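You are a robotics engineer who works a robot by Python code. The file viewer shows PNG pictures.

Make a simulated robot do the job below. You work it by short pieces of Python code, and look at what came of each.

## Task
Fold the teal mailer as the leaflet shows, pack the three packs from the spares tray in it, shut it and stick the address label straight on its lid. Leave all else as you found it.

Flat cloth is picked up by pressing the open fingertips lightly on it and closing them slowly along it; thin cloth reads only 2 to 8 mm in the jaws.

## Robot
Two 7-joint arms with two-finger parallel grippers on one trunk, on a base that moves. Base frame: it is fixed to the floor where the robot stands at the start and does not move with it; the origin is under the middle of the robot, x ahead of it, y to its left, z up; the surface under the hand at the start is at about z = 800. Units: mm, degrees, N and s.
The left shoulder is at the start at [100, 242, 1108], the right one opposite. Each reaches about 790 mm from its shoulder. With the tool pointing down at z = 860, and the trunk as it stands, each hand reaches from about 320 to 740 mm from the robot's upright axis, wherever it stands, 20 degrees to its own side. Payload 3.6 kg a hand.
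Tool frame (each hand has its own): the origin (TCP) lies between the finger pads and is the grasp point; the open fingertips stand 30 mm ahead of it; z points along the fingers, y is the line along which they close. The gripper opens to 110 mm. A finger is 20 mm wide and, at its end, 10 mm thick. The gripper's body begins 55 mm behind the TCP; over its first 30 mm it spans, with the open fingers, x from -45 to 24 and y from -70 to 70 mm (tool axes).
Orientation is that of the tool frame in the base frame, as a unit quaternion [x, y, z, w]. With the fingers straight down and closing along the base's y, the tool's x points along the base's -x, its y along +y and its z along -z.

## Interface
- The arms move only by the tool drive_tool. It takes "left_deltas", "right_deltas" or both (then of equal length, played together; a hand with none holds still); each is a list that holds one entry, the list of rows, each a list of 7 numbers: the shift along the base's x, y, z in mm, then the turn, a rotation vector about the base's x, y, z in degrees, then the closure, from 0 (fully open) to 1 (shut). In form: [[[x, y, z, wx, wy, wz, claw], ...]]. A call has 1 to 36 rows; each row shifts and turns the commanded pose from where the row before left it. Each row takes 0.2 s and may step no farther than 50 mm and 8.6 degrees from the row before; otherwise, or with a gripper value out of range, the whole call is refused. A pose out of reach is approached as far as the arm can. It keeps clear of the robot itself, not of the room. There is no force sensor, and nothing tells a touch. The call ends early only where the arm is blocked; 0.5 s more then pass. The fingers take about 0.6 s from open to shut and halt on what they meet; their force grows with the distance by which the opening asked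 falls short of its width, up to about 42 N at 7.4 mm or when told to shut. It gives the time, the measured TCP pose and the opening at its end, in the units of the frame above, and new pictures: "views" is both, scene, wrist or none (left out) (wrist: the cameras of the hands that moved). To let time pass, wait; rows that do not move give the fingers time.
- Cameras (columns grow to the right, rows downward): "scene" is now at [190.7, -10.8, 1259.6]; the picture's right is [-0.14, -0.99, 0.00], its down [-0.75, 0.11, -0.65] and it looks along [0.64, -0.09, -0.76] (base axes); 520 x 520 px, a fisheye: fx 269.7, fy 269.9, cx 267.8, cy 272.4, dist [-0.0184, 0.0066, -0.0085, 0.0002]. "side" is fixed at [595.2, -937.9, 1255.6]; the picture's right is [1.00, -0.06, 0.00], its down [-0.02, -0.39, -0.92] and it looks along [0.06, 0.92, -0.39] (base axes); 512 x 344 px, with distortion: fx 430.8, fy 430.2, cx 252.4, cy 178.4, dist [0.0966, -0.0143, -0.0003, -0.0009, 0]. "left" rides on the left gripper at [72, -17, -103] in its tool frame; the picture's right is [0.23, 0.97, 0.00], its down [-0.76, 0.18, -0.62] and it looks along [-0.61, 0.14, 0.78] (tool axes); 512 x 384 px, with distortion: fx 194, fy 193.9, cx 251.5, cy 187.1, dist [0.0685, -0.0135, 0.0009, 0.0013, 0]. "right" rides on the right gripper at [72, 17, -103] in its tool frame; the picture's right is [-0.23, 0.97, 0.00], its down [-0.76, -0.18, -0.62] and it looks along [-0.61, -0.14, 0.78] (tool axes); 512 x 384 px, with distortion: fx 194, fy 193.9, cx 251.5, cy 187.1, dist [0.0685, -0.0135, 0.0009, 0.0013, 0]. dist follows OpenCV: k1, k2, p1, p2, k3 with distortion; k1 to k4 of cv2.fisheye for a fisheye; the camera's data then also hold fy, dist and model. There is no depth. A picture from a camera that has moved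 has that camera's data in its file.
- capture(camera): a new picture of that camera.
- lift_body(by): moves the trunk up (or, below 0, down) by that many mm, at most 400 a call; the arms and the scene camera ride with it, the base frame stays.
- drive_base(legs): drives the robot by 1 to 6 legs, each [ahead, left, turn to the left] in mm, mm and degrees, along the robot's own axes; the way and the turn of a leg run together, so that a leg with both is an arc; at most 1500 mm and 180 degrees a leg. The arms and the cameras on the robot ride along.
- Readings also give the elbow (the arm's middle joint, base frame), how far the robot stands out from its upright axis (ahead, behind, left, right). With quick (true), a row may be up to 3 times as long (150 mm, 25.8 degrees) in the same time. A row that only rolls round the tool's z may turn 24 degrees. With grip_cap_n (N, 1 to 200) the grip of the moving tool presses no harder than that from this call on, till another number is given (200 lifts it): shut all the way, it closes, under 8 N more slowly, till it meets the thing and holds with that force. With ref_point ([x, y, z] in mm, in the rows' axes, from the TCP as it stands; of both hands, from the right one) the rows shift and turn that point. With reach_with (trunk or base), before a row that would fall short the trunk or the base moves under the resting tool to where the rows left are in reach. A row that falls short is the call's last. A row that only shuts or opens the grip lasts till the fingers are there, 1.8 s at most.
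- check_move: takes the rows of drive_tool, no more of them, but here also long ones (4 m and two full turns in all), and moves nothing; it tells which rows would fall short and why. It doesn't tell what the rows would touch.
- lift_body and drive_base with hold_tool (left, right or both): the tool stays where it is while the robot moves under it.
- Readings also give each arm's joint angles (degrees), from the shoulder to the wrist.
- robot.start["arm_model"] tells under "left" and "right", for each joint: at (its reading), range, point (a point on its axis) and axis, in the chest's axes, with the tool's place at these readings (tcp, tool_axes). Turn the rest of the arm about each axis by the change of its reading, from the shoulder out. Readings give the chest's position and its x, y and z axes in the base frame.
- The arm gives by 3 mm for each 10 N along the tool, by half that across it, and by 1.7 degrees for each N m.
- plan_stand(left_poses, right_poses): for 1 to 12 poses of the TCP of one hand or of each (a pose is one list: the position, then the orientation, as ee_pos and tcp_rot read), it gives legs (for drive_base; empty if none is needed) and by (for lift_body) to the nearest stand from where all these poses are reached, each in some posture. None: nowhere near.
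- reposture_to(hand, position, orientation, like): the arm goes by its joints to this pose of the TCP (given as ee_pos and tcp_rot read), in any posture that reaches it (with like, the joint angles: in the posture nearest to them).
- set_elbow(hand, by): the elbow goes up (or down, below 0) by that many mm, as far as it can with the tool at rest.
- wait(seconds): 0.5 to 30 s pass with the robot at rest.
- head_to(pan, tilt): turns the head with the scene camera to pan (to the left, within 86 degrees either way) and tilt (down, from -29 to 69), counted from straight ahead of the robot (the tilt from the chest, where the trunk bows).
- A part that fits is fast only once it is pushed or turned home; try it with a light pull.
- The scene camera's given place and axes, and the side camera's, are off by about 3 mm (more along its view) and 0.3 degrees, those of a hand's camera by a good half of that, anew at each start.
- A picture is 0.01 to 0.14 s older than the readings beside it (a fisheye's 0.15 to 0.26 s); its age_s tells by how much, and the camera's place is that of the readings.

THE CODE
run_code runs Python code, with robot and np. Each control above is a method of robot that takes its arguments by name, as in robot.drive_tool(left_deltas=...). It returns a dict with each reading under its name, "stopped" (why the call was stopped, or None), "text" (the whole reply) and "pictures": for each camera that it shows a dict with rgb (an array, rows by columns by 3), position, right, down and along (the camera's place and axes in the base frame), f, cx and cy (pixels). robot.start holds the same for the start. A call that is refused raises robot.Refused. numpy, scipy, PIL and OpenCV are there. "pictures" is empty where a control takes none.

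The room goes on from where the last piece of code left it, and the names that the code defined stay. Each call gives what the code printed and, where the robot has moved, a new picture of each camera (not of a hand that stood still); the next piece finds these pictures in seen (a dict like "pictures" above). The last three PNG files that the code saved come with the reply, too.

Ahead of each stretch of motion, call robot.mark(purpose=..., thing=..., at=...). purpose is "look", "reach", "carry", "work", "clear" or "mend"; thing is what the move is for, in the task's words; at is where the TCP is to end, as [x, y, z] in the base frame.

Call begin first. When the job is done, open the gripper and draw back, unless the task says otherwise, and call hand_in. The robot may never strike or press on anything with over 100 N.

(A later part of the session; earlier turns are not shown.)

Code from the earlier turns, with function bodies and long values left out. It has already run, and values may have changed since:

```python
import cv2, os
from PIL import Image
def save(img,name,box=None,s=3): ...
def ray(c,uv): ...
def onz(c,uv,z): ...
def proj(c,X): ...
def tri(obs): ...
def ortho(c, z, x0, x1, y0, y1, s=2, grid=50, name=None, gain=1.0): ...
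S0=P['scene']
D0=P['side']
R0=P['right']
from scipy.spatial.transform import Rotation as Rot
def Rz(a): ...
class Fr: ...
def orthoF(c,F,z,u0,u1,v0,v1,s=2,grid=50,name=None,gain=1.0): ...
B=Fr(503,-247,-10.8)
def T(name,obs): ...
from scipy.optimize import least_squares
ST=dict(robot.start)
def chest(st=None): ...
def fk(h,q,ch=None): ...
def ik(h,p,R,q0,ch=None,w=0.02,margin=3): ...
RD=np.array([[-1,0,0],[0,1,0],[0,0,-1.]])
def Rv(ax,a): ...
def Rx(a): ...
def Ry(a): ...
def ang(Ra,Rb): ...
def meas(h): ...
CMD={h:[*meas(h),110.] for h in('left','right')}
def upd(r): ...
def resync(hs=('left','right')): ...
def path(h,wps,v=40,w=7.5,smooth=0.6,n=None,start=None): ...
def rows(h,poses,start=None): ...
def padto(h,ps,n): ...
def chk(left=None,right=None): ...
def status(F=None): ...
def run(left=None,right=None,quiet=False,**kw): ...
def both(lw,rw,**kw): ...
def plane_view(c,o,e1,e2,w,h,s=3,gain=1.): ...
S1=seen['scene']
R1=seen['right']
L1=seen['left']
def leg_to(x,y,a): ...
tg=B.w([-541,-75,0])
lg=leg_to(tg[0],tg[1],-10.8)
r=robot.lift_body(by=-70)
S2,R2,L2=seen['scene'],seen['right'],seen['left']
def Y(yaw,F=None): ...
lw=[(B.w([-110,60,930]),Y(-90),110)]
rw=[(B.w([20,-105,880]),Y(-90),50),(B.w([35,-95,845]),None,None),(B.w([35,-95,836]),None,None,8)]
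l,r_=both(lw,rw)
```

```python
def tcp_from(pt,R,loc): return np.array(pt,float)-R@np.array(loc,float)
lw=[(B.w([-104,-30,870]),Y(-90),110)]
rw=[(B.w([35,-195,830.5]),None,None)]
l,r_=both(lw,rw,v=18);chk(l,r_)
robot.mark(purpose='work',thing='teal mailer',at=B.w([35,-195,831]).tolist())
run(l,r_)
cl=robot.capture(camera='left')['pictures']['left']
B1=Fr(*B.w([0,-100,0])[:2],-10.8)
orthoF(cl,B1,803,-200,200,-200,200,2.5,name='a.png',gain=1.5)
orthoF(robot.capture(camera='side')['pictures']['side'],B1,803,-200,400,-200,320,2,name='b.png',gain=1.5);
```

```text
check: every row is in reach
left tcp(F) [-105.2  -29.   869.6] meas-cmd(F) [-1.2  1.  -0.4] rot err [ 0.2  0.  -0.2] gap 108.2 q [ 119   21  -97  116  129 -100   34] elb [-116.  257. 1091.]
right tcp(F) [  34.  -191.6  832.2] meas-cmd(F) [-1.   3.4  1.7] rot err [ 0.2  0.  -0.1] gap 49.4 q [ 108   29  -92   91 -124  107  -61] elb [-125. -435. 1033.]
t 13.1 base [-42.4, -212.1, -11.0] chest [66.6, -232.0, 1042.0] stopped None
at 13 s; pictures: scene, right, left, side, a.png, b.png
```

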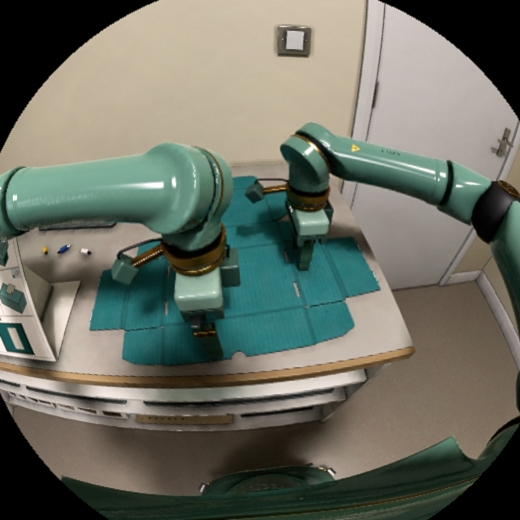

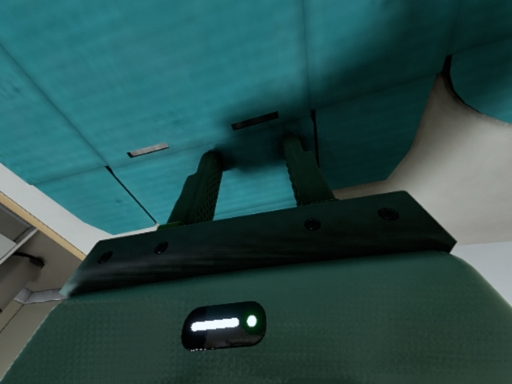

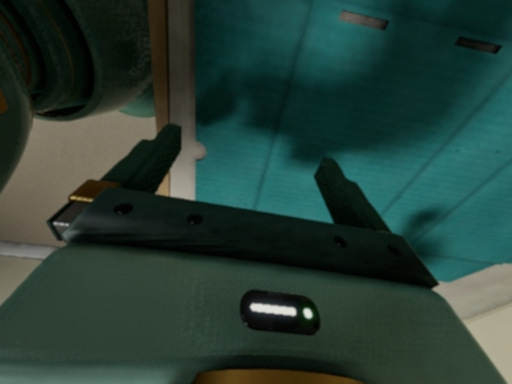

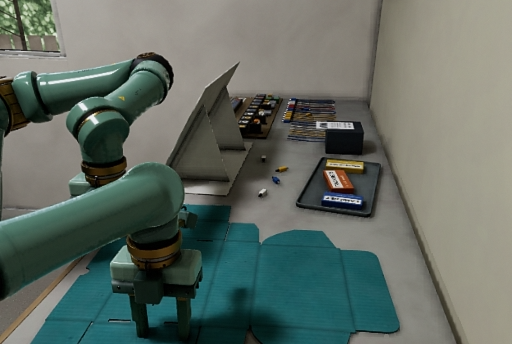

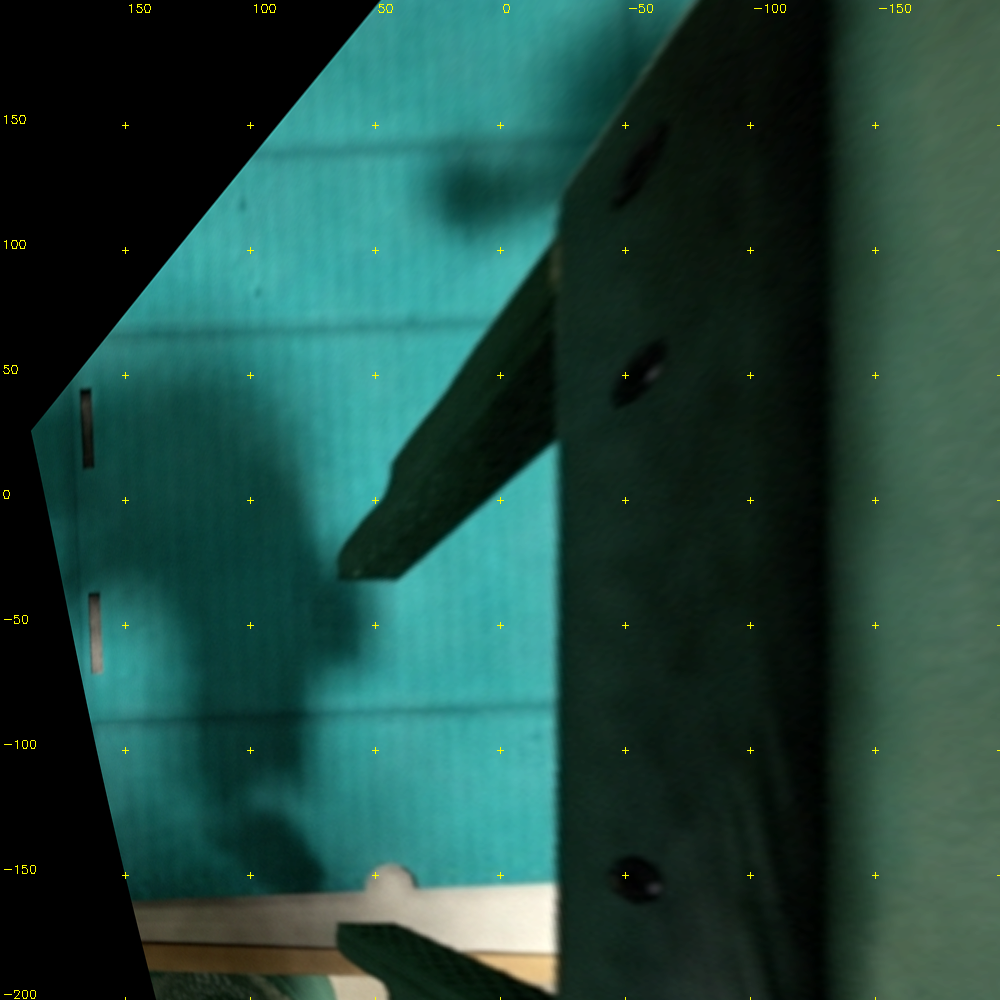

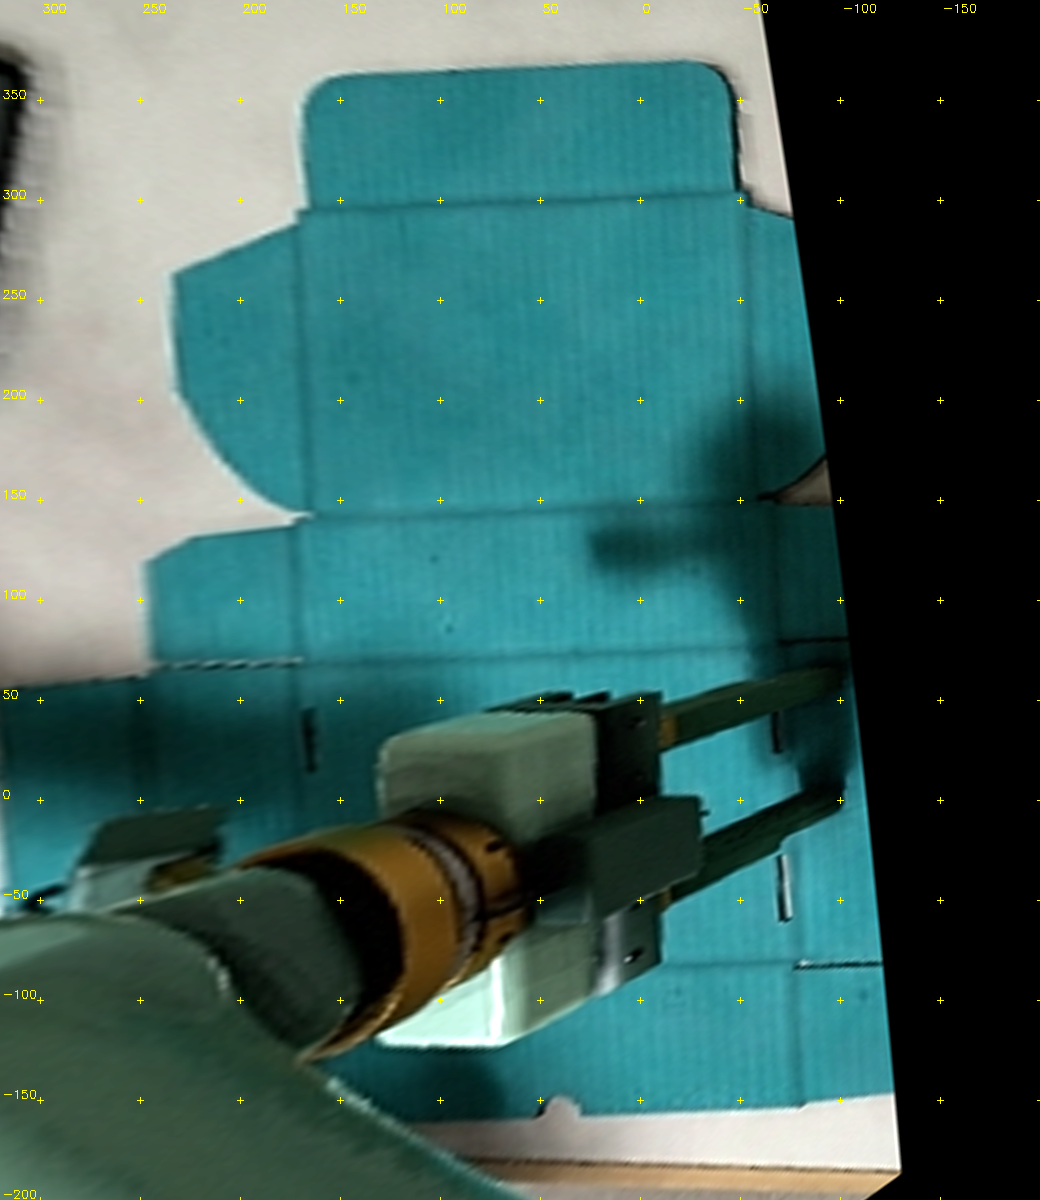

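```python
ZB=802.3
def H(R=np.eye(3),t=(0,0,0)):
    M=np.eye(4);M[:3,:3]=R;M[:3,3]=t;return M
def hinge(t,yaw,a):  # local x = out from crease, local z = inner face normal
    return H(t=t)@H(Rz(yaw))@H(Ry(-a))
def rect(L,w,w2=None): w2=w2 or w;return [(0,-w),(L,-w2),(L,w2),(0,w)]
A0=dict(f=0,b=0,fl=0,fr=0,bl=0,br=0,lid=0,dl=0,dr=0,tk=0,l=0,l1=0,l2=0,r=0,r1=0,r2=0)
def panels(F,A):
    M0=H(F.R,[F.o[0],F.o[1],ZB]);o={}
    o['base']=(M0,[(-78.5,-123.5),(78.5,-123.5),(78.5,123.5),(-78.5,123.5)])
    Mf=M0@hinge((-78.5,0,0),180,A['f']);o['f']=(Mf,[(0,-120.5),(73.5,-120.5),(73.5,-11),(63,0),(73.5,11),(73.5,120.5),(0,120.5)])
    Mb=M0@hinge((78.5,0,0),0,A['b']);o['b']=(Mb,rect(74.5,120.5))
    ear=[(0,3.5),(74,4),(74,55),(48,68.5),(0,70.5)]
    for k,M,s in(('fl',Mf,-1),('fr',Mf,1),('bl',Mb,1),('br',Mb,-1)):
        o[k]=(M@hinge((0,s*120.5,0),90*s,A[k]),[(x,-s*y) for x,y in ear])
    Ml=Mb@hinge((74.5,0,0),0,A['lid']);o['lid']=(Ml,rect(152,112))
    dust=[(0,1),(12,3),(25,11),(40,26),(54,46),(65,67),(65,123),(0,145)]
    for k,s in(('dl',1),('dr',-1)): o[k]=(Ml@hinge((0,s*112,0),90*s,A[k]),[(x,-s*y) for x,y in dust])
    o['tk']=(Ml@hinge((152,0,0),0,A['tk']),[(0,-108),(50,-108),(62,-103),(67,-92),(67,92),(62,103),(50,108),(0,108)])
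    for k,s in(('l',1),('r',-1)):
        M=M0@hinge((0,s*123.5,0),90*s,A[k]);o[k]=(M,rect(73,78.5))
        M=M@hinge((73,0,0),0,A[k+'1']);o[k+'1']=(M,rect(7.5,75.5))
        M=M@hinge((7.5,0,0),0,A[k+'2']);o[k+'2']=(M,rect(70,75.5,73.5))
    for i,(u,v) in enumerate([(41.5,117),(-41.5,117),(41.5,-117),(-41.5,-117)]):
        o['s%d'%i]=(M0,[(u-16,v-2),(u+16,v-2),(u+16,v+2),(u-16,v+2)])
    return o
def ppt(F,A,k,x,y,z=0): return (panels(F,A)[k][0]@np.array([x,y,z,1.]))[:3]
def edges(F,A,keys=None,step=4):
    out=[]
    for k,(M,pl) in panels(F,A).items():
        if keys and k not in keys and not(k[0]=='s' and 's' in keys): continue
        V=np.array([(M@np.array([x,y,0,1.]))[:3] for x,y in pl])
        for a,b in zip(V,np.roll(V,-1,0)):
            out.append((k,a+(b-a)*np.linspace(0,1,9)[:,None]))
    return out
def overlay(c,F,A,name=None,box=None,s=3,keys=None,gain=1.3,pts=None):
    h,w=c['rgb'].shape[:2];box=box or (0,0,w,h)
    im=np.array(Image.fromarray(c['rgb']).crop(box).resize((int((box[2]-box[0])*s),int((box[3]-box[1])*s)),Image.BICUBIC))
    im=np.clip(255*(im/255.)**0.8*gain,0,255).astype(np.uint8)
    tf=lambda X:(proj(c,X)-box[:2]+0.5)*s-0.5
    if A is not None:
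      for k,X in edges(F,A,keys):
        uv=tf(X)
        for a,b in zip(uv[:-1],uv[1:]):
            if np.isfinite(a).all() and np.isfinite(b).all() and max(abs(a).max(),abs(b).max())<1e4:
                cv2.line(im,tuple((a*16).astype(int)),tuple((b*16).astype(int)),(255,60,60),1,cv2.LINE_AA,4)
    if pts is not None:
        for a in tf(pts):
            if np.isfinite(a).all(): cv2.drawMarker(im,tuple(a.round().astype(int)),(255,255,0),cv2.MARKER_CROSS,9,1)
    st=10 if s>=5 else 20
    for x in range(int(np.ceil(box[0]/st)*st),box[2],st):
        X=int((x-box[0]+.5)*s);cv2.line(im,(X,0),(X,6),(255,255,0));cv2.putText(im,str(x),(X-10,17),0,0.35,(255,255,0))
    for y in range(int(np.ceil(box[1]/st)*st),box[3],st):
        Yy=int((y-box[1]+.5)*s);cv2.line(im,(0,Yy),(6,Yy),(255,255,0));cv2.putText(im,str(y),(8,Yy+4),0,0.35,(255,255,0))
    if name: Image.fromarray(im).save(name)
    return im
def cap(n): return robot.capture(camera=n)['pictures'][n]
A=dict(A0)
p=B1.w([-6.3,48.3,0]);BX=Fr(p[0],p[1],-8.55)
print(B.l(BX.o))
overlay(cl,BX,A,'a.png',(120,0,512,290),3)
overlay(cap('right'),BX,A,'b.png',(0,0,512,250),2.4)
overlay(cap('scene'),BX,A,'c.png',(70,160,420,390),3.4);
```

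```text
[ -6.3 -51.7   0. ]
at 13 s; pictures: a.png, b.png, c.png
```

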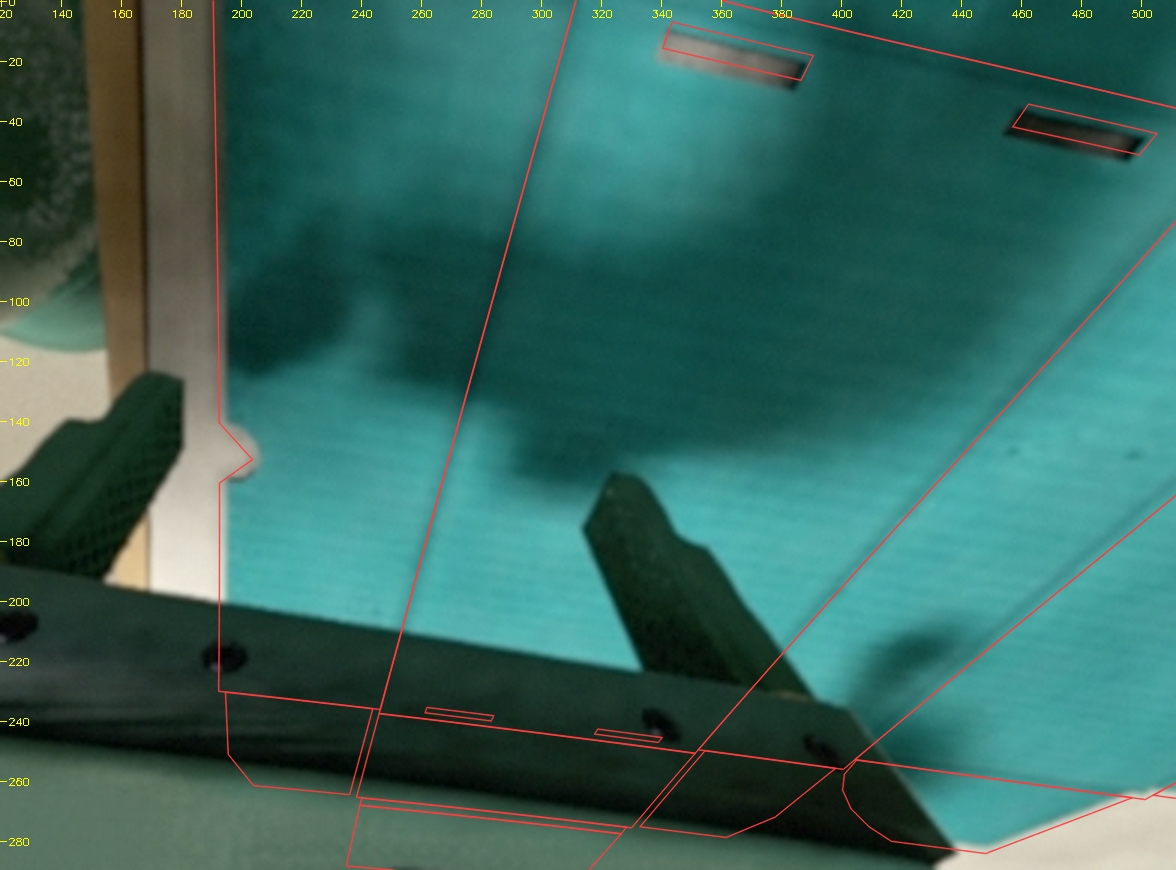

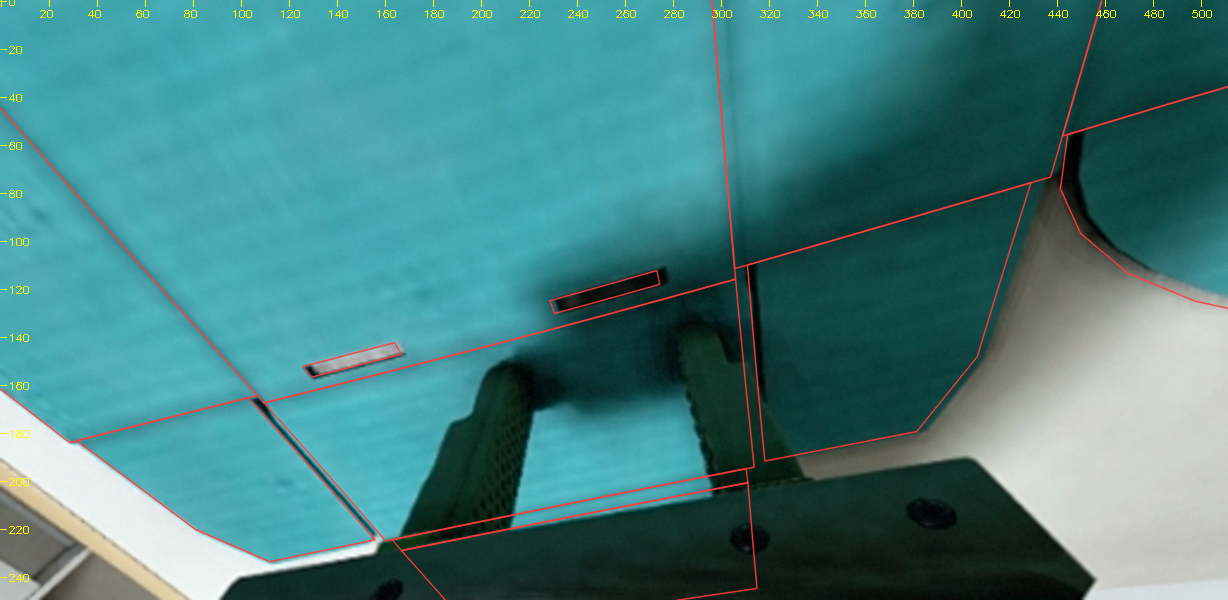

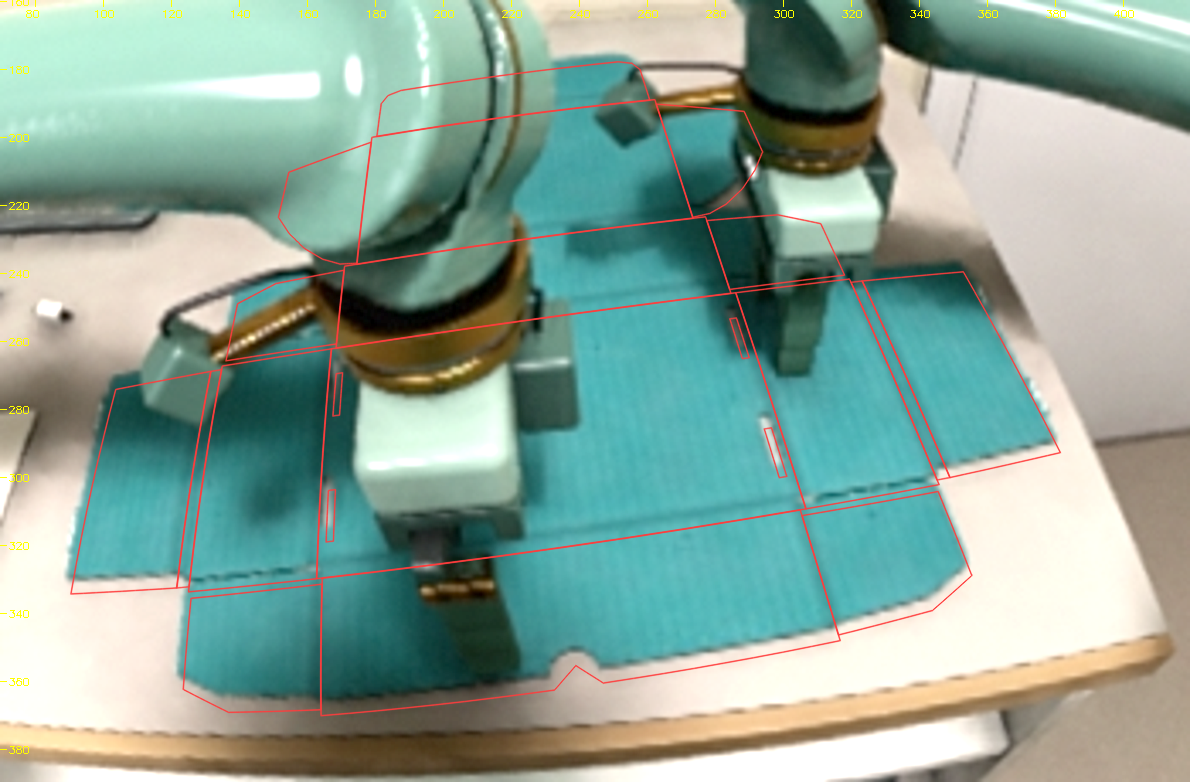

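```python
from scipy.ndimage import map_coordinates
ZB=802.5
RAW=[('scene',S0,0),('side',D0,0),('right',R0,0),('scene',S1,0),('right',R1,0),('left',L1,0),('scene',S2,0),('right',R2,0),('left',L2,0),
     ('left',cl,1),('right',cap('right'),1),('scene',cap('scene'),1),('side',cap('side'),1)]
CAL={k:np.zeros(6) for k in('scene','side','left','right')}
def fix(c,k,x=None):
    x=CAL[k] if x is None else x
    M=np.stack([c['right'],c['down'],c['along']],1);c2=dict(c)
    c2['position']=c['position']+M@x[:3];M=M@Rot.from_rotvec(np.radians(x[3:])).as_matrix()
    c2['right'],c2['down'],c2['along']=M.T;return c2
def tealmap(c):
    I=c['rgb'].astype(float)+3;return 1-I[...,0]/((I[...,1]+I[...,2])/2)
# straight outer edges in the blank's frame: (p0,p1,outward normal, dimension index)
OE=[]
for s in(1,-1):
    OE+=[((-152,s*18),(-152,s*115),(-1,0),0),((-86,s*194.5),(-128,s*194.5),(0,s),1),((86,s*194.5),(128,s*194.5),(0,s),1),
         ((-18,s*274),(18,s*274),(0,s),2),((62,s*274),(70,s*274),(0,s),2),((-62,s*274),(-70,s*274),(0,s),2),((-75.3,s*210),(-73.7,s*268),(-1,0),3),((75.3,s*210),(73.7,s*268),(1,0),3),
         ((225,s*177),(272,s*177),(0,s),4),((310,s*108),(350,s*108),(0,s),5),((372,0),(372,s*85),(1,0),6),((-148.5,s*130),(-147.2,s*165),(-1,0),7),((148.5,s*145),(147.2,s*165),(1,0),7)]
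def matches(c,F,dims,rad):
    T_=tealmap(c);I=c['rgb'].astype(float);out=[]
    for p0,p1,n,di in OE:
        p0,p1,n=map(lambda a:np.array(a,float),(p0,p1,n))
        for t in np.linspace(0,1,max(2,int(np.linalg.norm(p1-p0)/10))):
            p=p0+(p1-p0)*t;pp=p+n*dims[di];e=(p1-p0)/np.linalg.norm(p1-p0)
            uv=proj(c,F.w([[*pp,802.5],[*(pp+e),802.5],[*(pp+n),802.5]]))
            if not np.isfinite(uv).all():continue
            tg=uv[1]-uv[0];nn=np.array([-tg[1],tg[0]]);nn/=np.linalg.norm(nn)
            if nn@(uv[2]-uv[0])<0:nn=-nn
            ss=np.arange(-rad,rad+.01,.25);Q=uv[0]+ss[:,None]*nn
            if Q.min()<1 or Q[:,0].max()>T_.shape[1]-2 or Q[:,1].max()>T_.shape[0]-2:continue
            rgb=np.stack([map_coordinates(I[...,j],Q.T[::-1],order=1) for j in range(3)],1)
            a,b=rgb[:3].mean(0),rgb[-3:].mean(0)
            if not(1-a[0]/a[1]>0.4 and a[2]/a[1]>0.93 and 1-b[0]/b[1]<0.1 and b.mean()>60):continue
            f=(rgb[:,0]-a[0])/(b[0]-a[0]);i=np.argmax(f>.5)
            s0=ss[i-1]+.25*(.5-f[i-1])/(f[i]-f[i-1])
            out.append((p,n,di,uv[0]+s0*nn,nn))
    return out
x=np.zeros(24+6+8+6*len(RAW));F0s=[B,BX];names=list(CAL)
def unpack(x):
    return {k:x[6*i:6*i+6] for i,k in enumerate(names)},[Fr(F.o[0]+x[24+3*i],F.o[1]+x[25+3*i],F.a+x[26+3*i]) for i,F in enumerate(F0s)],x[30:38],x[38:].reshape(-1,6)
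for rad in(7,5,4):
    cal,Fs,dims,per=unpack(x)
    MM=[matches(fix(c,k,cal[k]+per[j]),Fs[e],dims,rad) for j,(k,c,e) in enumerate(RAW)]
    MA=[[np.array([m[i] for m in M]) for i in range(5)] for M in MM]
    def res(x):
        cal,Fs,dims,per=unpack(x);r=[]
        for j,((k,c,e),M) in enumerate(zip(RAW,MA)):
            if not len(M[0]):continue
            pp=M[0]+M[1]*dims[M[2]][:,None]
            r.append(((proj(fix(c,k,cal[k]+per[j]),Fs[e].w(np.c_[pp,np.full(len(pp),802.5)]))-M[3])*M[4]).sum(1)/0.7)
        for k in names: r.append(cal[k]/(np.array([3,3,4,.3,.3,.3])*(0.6 if k in('left','right') else 1)))
        r.append(dims/2);r.append((per/np.array([.6,.6,.6,.08,.08,.08])).ravel())
        return np.nan_to_num(np.concatenate(r))
    s=least_squares(res,x,loss='soft_l1',max_nfev=15);x=s.x
cal,Fs,dims,per=unpack(x);CAL={k:v.copy() for k,v in cal.items()}
np.set_printoptions(precision=2)
print([len(m) for m in MM],np.median(abs(s.fun))*.7);print(CAL);print(dims);print([(B.l(F.o),F.a) for F in Fs]);print(per)
np.set_printoptions(precision=1)
BX=Fs[1]
def cap(n): return fix(robot.capture(camera=n)['pictures'][n],n)
overlay(cap('left'),BX,A,'a.png',(120,0,512,290),2.5)
overlay(cap('scene'),BX,A,'c.png',(70,160,420,390),3);
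```

```text
[80, 76, 59, 90, 34, 15, 80, 13, 24, 9, 7, 52, 53] 0.1383049332696058
{'scene': array([-0.99,  2.98,  3.38, -0.18,  0.36, -0.24]), 'side': array([ 3.47, -2.25,  3.94, -0.18, -0.06,  0.09]), 'left': array([-0.59,  2.28, -0.27, -0.1 , -0.11, -0.  ]), 'right': array([ 0.69,  0.08,  0.66, -0.03,  0.02,  0.11])}
[ 0.02  0.37  0.67  0.96 -1.24 -0.01  0.67  0.23]
[(array([1.98, 0.57, 0.  ]), np.float64(-10.917678264925373)), (array([ -4.2 , -52.16,   0.  ]), np.float64(-8.54173595078472))]
[[ 0.07  0.07 -0.   -0.    0.02  0.01]
 [ 0.12 -0.16 -0.11 -0.02 -0.01 -0.01]
 [ 0.07  0.05 -0.15 -0.01 -0.    0.01]
 [ 0.08  0.02  0.08  0.    0.02  0.  ]
 [ 0.14 -0.16 -0.05  0.03  0.04 -0.01]
 [-0.19  0.21 -0.01 -0.02 -0.03  0.  ]
 [-0.16 -0.19  1.34 -0.01 -0.   -0.01]
 [-0.3   0.09  0.14 -0.01 -0.05  0.01]
 [-0.29 -0.29 -0.05  0.04 -0.03 -0.03]
 [ 0.49  0.24  0.05 -0.03  0.03  0.03]
 [ 0.14  0.03  0.09 -0.01  0.01  0.  ]
 [-0.03  0.18 -1.58 -0.   -0.03 -0.01]
 [-0.03  0.08  0.18  0.01  0.    0.02]]
at 13 s; pictures: a.png, c.png
```

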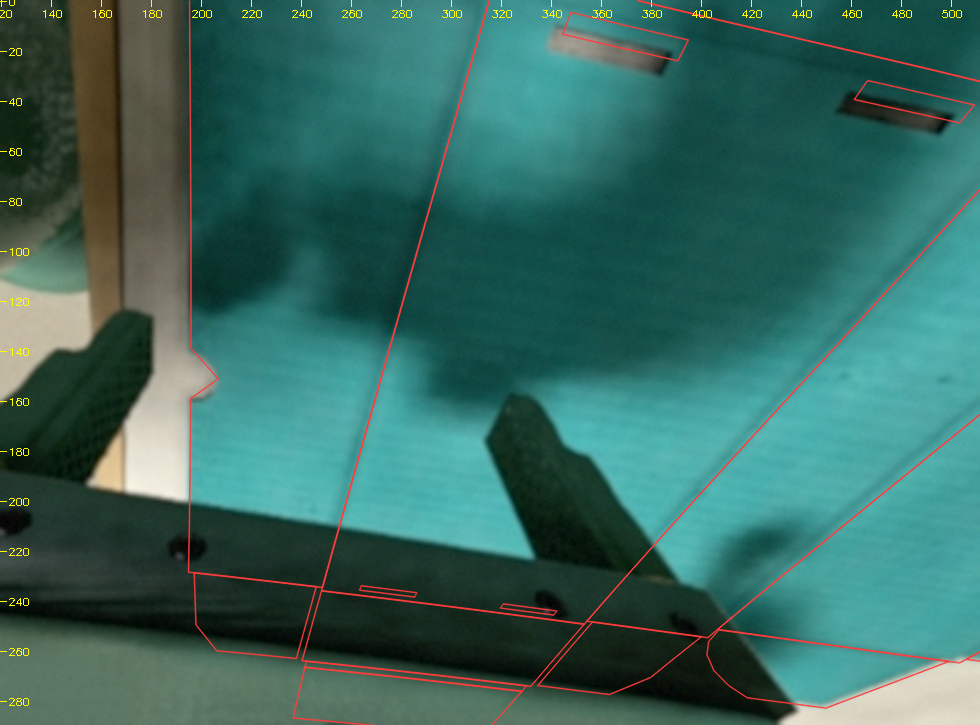

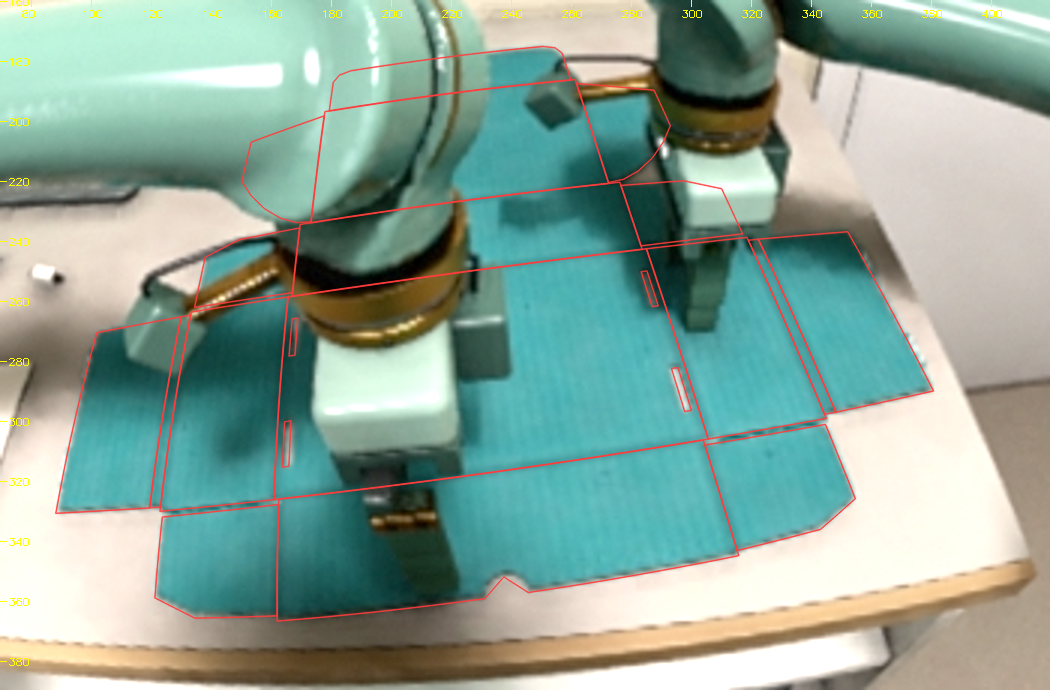

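```python
def tips(h):
    p,R=meas(h);g=ST[h+'_finger_gap']/2
    return np.array([p+R@np.array([x,s*(g+d),z]) for s in(1,-1) for x,d,z in((10,0,30),(-10,0,30),(10,10,30),(10,0,0),(-10,0,0))])
for h,nm in(('left','a.png'),('right','b.png')):
    c=robot.capture(camera=h)['pictures'][h]
    overlay(c,BX,None,nm,(130,110,370,220),5,pts=tips(h),gain=1.8)
    p,R=meas(h);print(h,(c['position']-p)@R)
```

```text
left [  72.2  -17.8 -103.4]
right [  72.5   17.2 -105.4]
at 13 s; pictures: a.png, b.png
```

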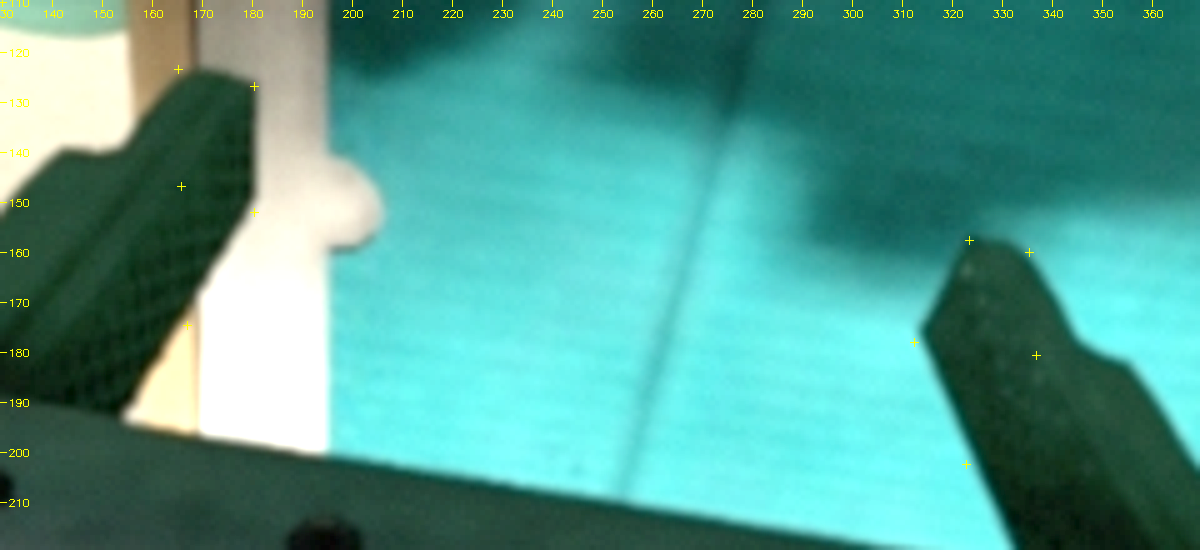

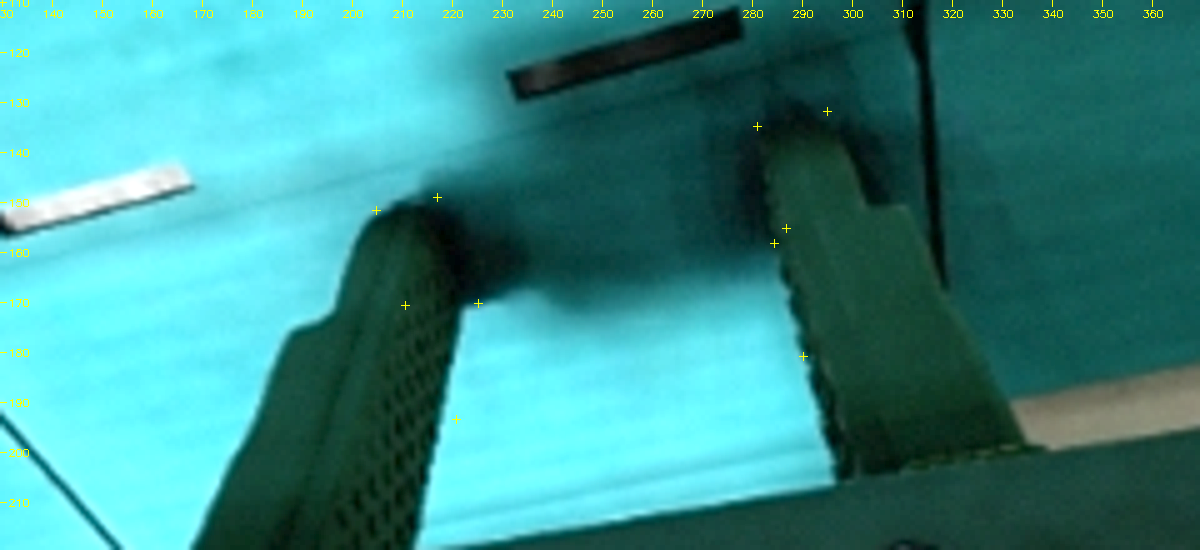

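```python
CAL['left']=np.zeros(6)
RL=BX.R@Ry(-3)@Rz(-90)@RD
PADL=(0,-54.1,30)
def Lp(u,z,v=65,R=None,g=110,vv=None):
    R=RL if R is None else R
    w=(tcp_from(BX.w([u,v,z]),R,PADL),R,g)
    return w+(vv,) if vv else w
p=BX.l(CMD['right'][0])
rw=[(BX.w([p[0],p[1]+3,842]),None,None,10),(BX.w([35,-92,842]),Y(-90,BX),None,25),(BX.w([35,-92,827.5]),None,None,7)]
lw=[Lp(-157,815),Lp(-157,798.5,vv=6)]
l,r_=both(lw,rw,smooth=0.4);chk(l,r_)
robot.mark(purpose='mend',thing='teal mailer',at=BX.w([35,-92,830]).tolist())
run(l,r_)
def arc(r,th): return -78.5-r*np.cos(np.radians(th)),801.5+r*np.sin(np.radians(th))
robot.mark(purpose='work',thing='teal mailer front wall',at=Lp(*arc(70,20))[0].tolist())
l=[list(Lp(u,798.5)) for u in(-154,-151,-148.5,-148.3)]+[list(Lp(*arc(70,t))) for t in(0,3,7,11,15,20)]
run(l)
A['f']=20
overlay(cap('left'),BX,A,'a.png',(120,0,400,230),3.5);
```

```text
check: every row is in reach
left tcp(F) [-112.9    8.3  832.4] meas-cmd(F) [-1.6 -0.4  1.1] rot err [-0.   0.2 -0.2] gap 107.8 q [ 115   28 -100  124  118  -97   37] elb [-125.  294. 1070.]
right tcp(F) [  33.4 -143.8  833.4] meas-cmd(F) [-1.  -1.1  5.9] rot err [ 0.   0.  -0.2] gap 49.8 q [ 108   21  -92   86 -124  106  -60] elb [-113. -395. 1035.]
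t 14.7 base [-42.3, -212.1, -11.0] chest [65.0, -231.9, 1042.9] stopped None
left tcp(F) [-98.7   9.1 856.7] meas-cmd(F) [-0.2 -0.1 -1.5] rot err [ 0.1 -0.1 -0.1] gap 108.4 q [118  28 -99 121 123 -99  35] elb [-127.  296. 1083.]
right tcp(F) [  33.6 -143.5  833.4] meas-cmd(F) [-0.8 -0.8  5.9] rot err [-0.2 -0.  -0.5] gap 49.8 q [ 108   21  -92   87 -124  107  -60] elb [-113. -395. 1035.]
t 17.8 base [-42.4, -212.1, -11.0] chest [65.5, -231.9, 1042.4] stopped None
at 18 s; pictures: scene, right, left, side, a.png
```

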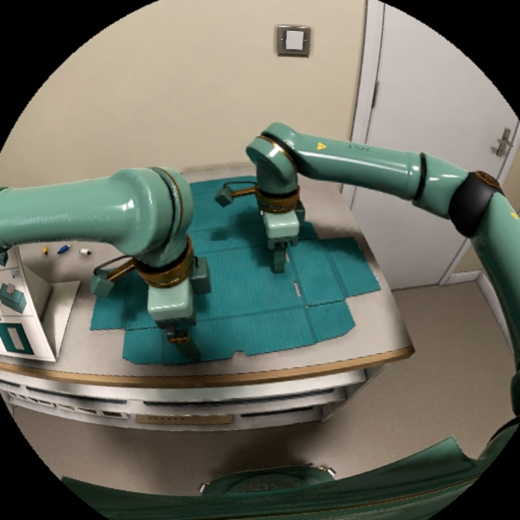

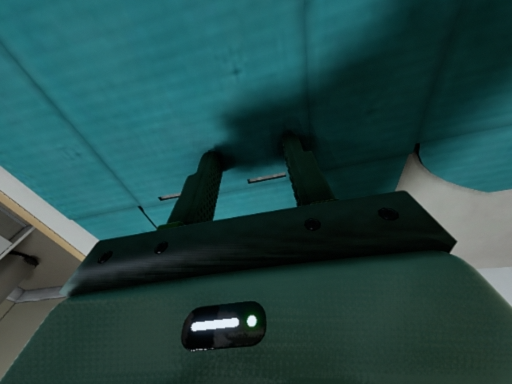

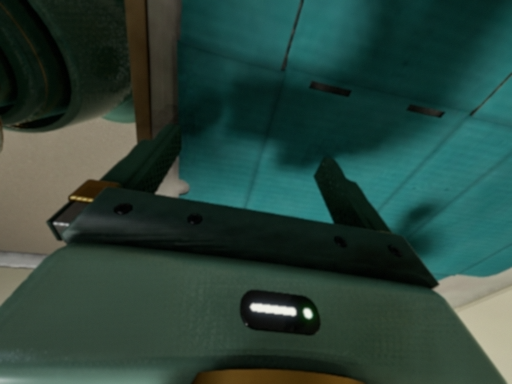

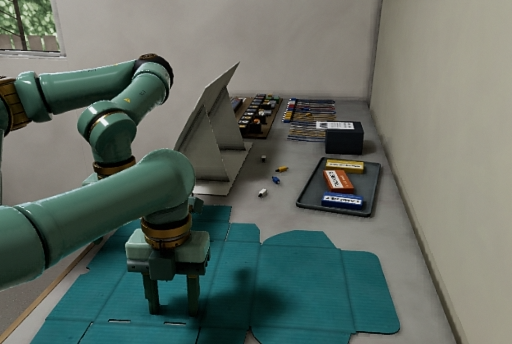

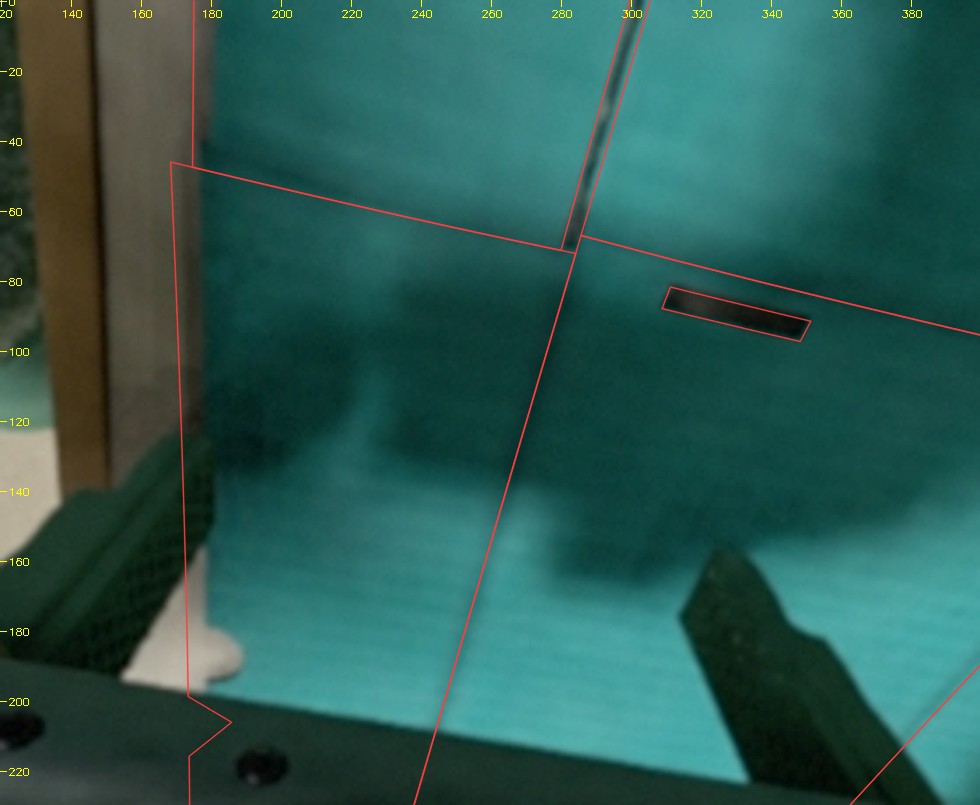

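```python
A['f']=0
c=cap('left')
overlay(c,BX,A,'a.png',(140,20,300,220),5,gain=1.8,pts=tips('left'))
print(BX.l(onz(c,[(177,60),(177.5,100),(178.5,170)],803)))
print(BX.l(c['position']),BX.l(meas('left')[0]),BX.l(tips('left'))[5:7])
save(cap('side')['rgb'],'b.png',(20,200,220,344),6)
```

```text
[[-148.9  111.1  803. ]
 [-149.1   86.6  803. ]
 [-148.8   24.3  803. ]]
[-114.3  137.5  957.5] [-92.1  64.9 856.7] [[-144.6   75.   823.8]
 [-144.6   55.   823.8]]
at 18 s; pictures: a.png, b.png
```

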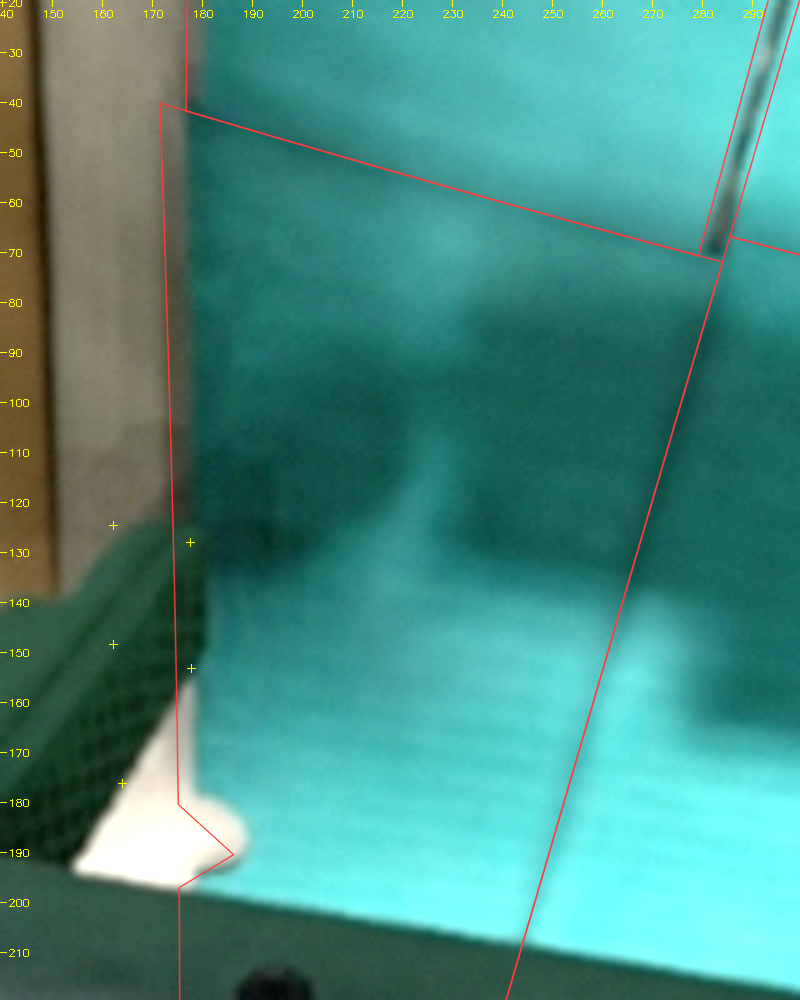

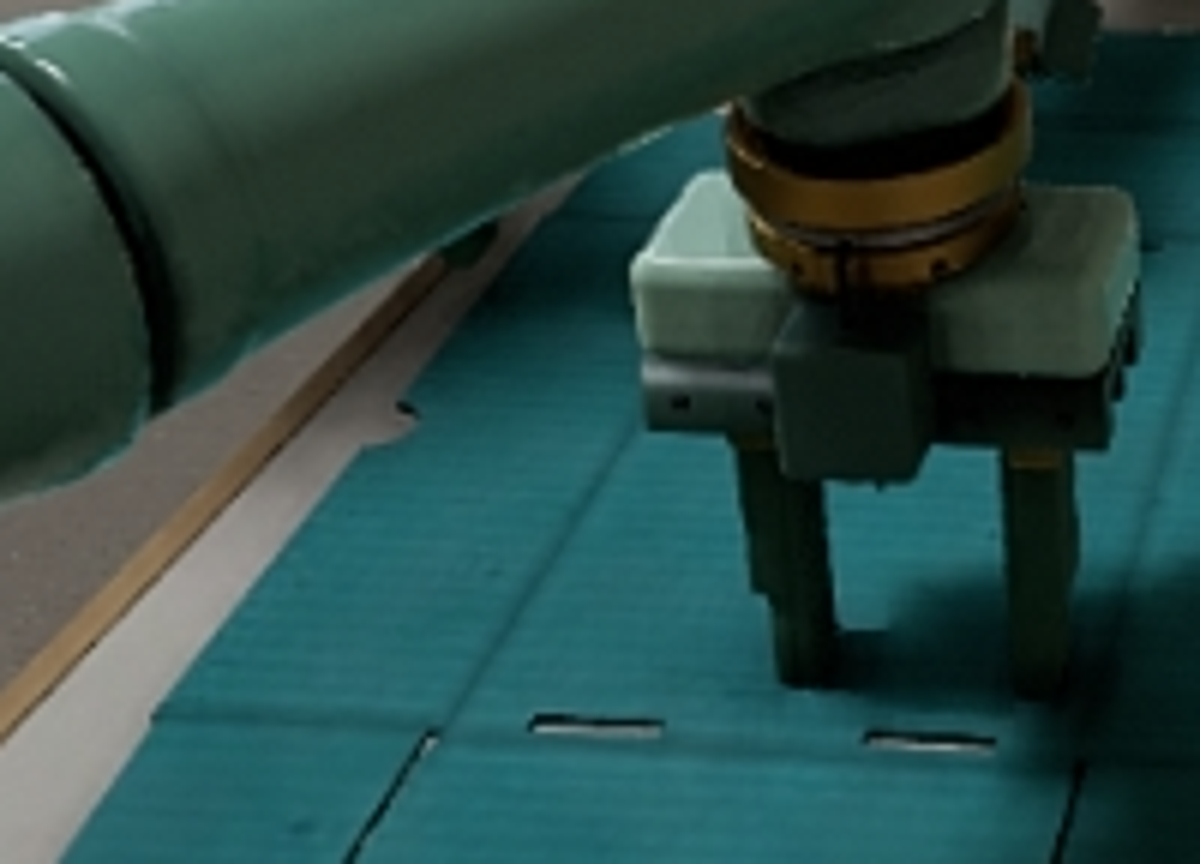

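```python
robot.mark(purpose='mend',thing='teal mailer front wall',at=Lp(-145,799)[0].tolist())
l=path('left',[Lp(-156,812,vv=12),Lp(-156,799,vv=6)],smooth=0.4)+[list(Lp(u,799)) for u in(-156,-153,-150,-147,-144.5)]
run(l)
def tipstat(h,loc,F=None):
    F=F or BX;p,R=meas(h);print('tip meas',F.l(p+R@np.array(loc)),'cmd',F.l(CMD[h][0]+CMD[h][1]@np.array(loc)))
tipstat('left',PADL)
c=cap('left');overlay(c,BX,A,'a.png',(130,20,380,200),4.5,gain=1.8,pts=tips('left'));
```

```text
left tcp(F) [-103.4    9.1  831.8] meas-cmd(F) [-4.7 -0.1  0. ] rot err [ 0.   1.3 -0.2] gap 109.6 q [ 114   28 -100  121  120  -98   35] elb [-126.  294. 1063.]
right tcp(F) [  33.6 -143.4  833.5] meas-cmd(F) [-0.8 -0.7  6. ] rot err [-0.2 -0.  -0.5] gap 49.8 q [ 108   21  -92   86 -124  107  -60] elb [-112. -392. 1033.]
t 20.1 base [-42.5, -212.0, -11.0] chest [64.7, -231.6, 1042.4] stopped None
tip meas [-149.9   65.3  800.2] cmd [-144.5   65.   799. ]
at 20 s; pictures: scene, left, side, a.png
```

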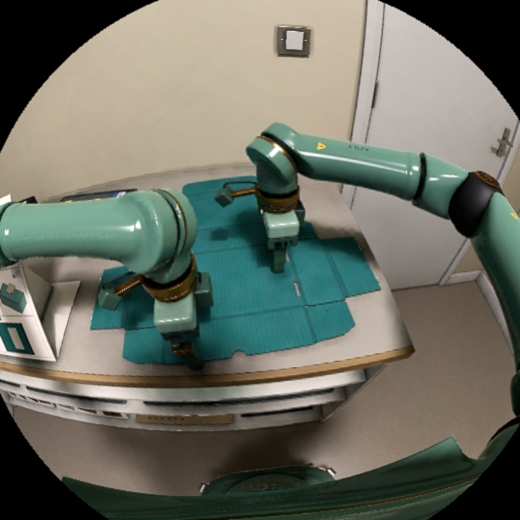

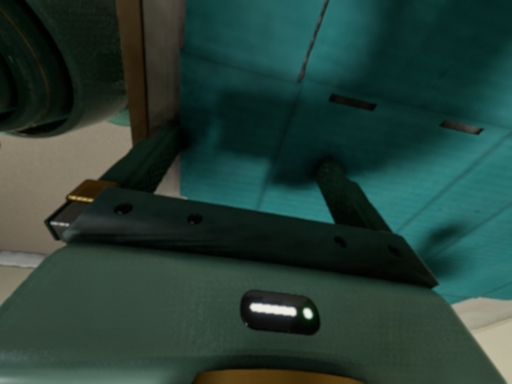

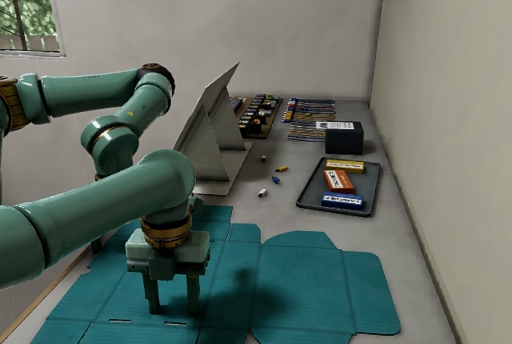

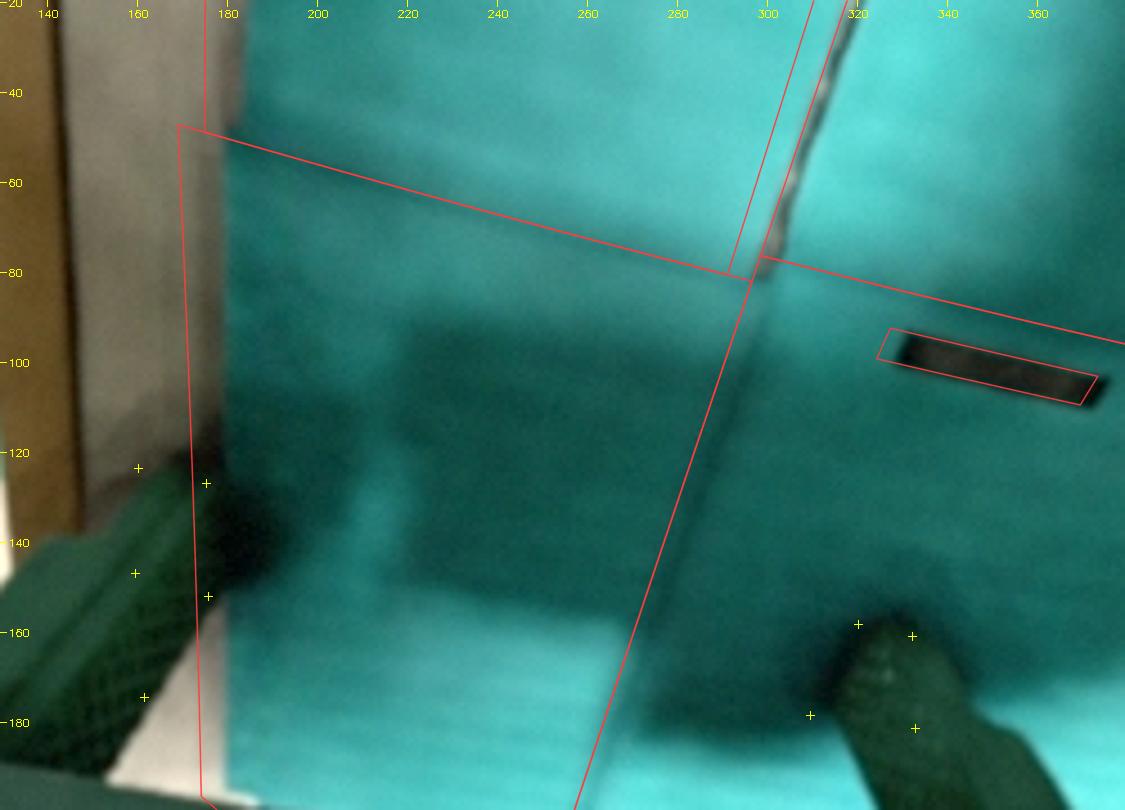

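```python
def fa(th,d=7):
    u,z=arc(71.5,th);return list(Lp(u+d,z-1.3))
robot.mark(purpose='work',thing='teal mailer front wall',at=fa(16)[0].tolist())
run([fa(t) for t in(0.5,3,6,9,12,16)]);tipstat('left',PADL)
A['f']=16
c=cap('left');overlay(c,BX,A,'a.png',(130,20,380,200),4.5,gain=1.8,pts=tips('left'));
```

```text
left tcp(F) [-92.4   9.3 851.2] meas-cmd(F) [ 2.1 -0.1 -1.5] rot err [-0.1 -0.1 -0.1] gap 108.2 q [117  28 -99 120 122 -99  34] elb [-125.  295. 1077.]
right tcp(F) [  33.6 -142.3  832.5] meas-cmd(F) [-0.8  0.4  5. ] rot err [ 0.   0.  -0.6] gap 49.3 q [ 108   21  -92   86 -124  107  -60] elb [-112. -392. 1033.]
t 21.6 base [-42.3, -212.1, -11.0] chest [65.5, -232.3, 1041.2] stopped None
tip meas [-138.1   64.8  818.3] cmd [-140.2   65.   819.9]
at 22 s; pictures: scene, left, side, a.png
```

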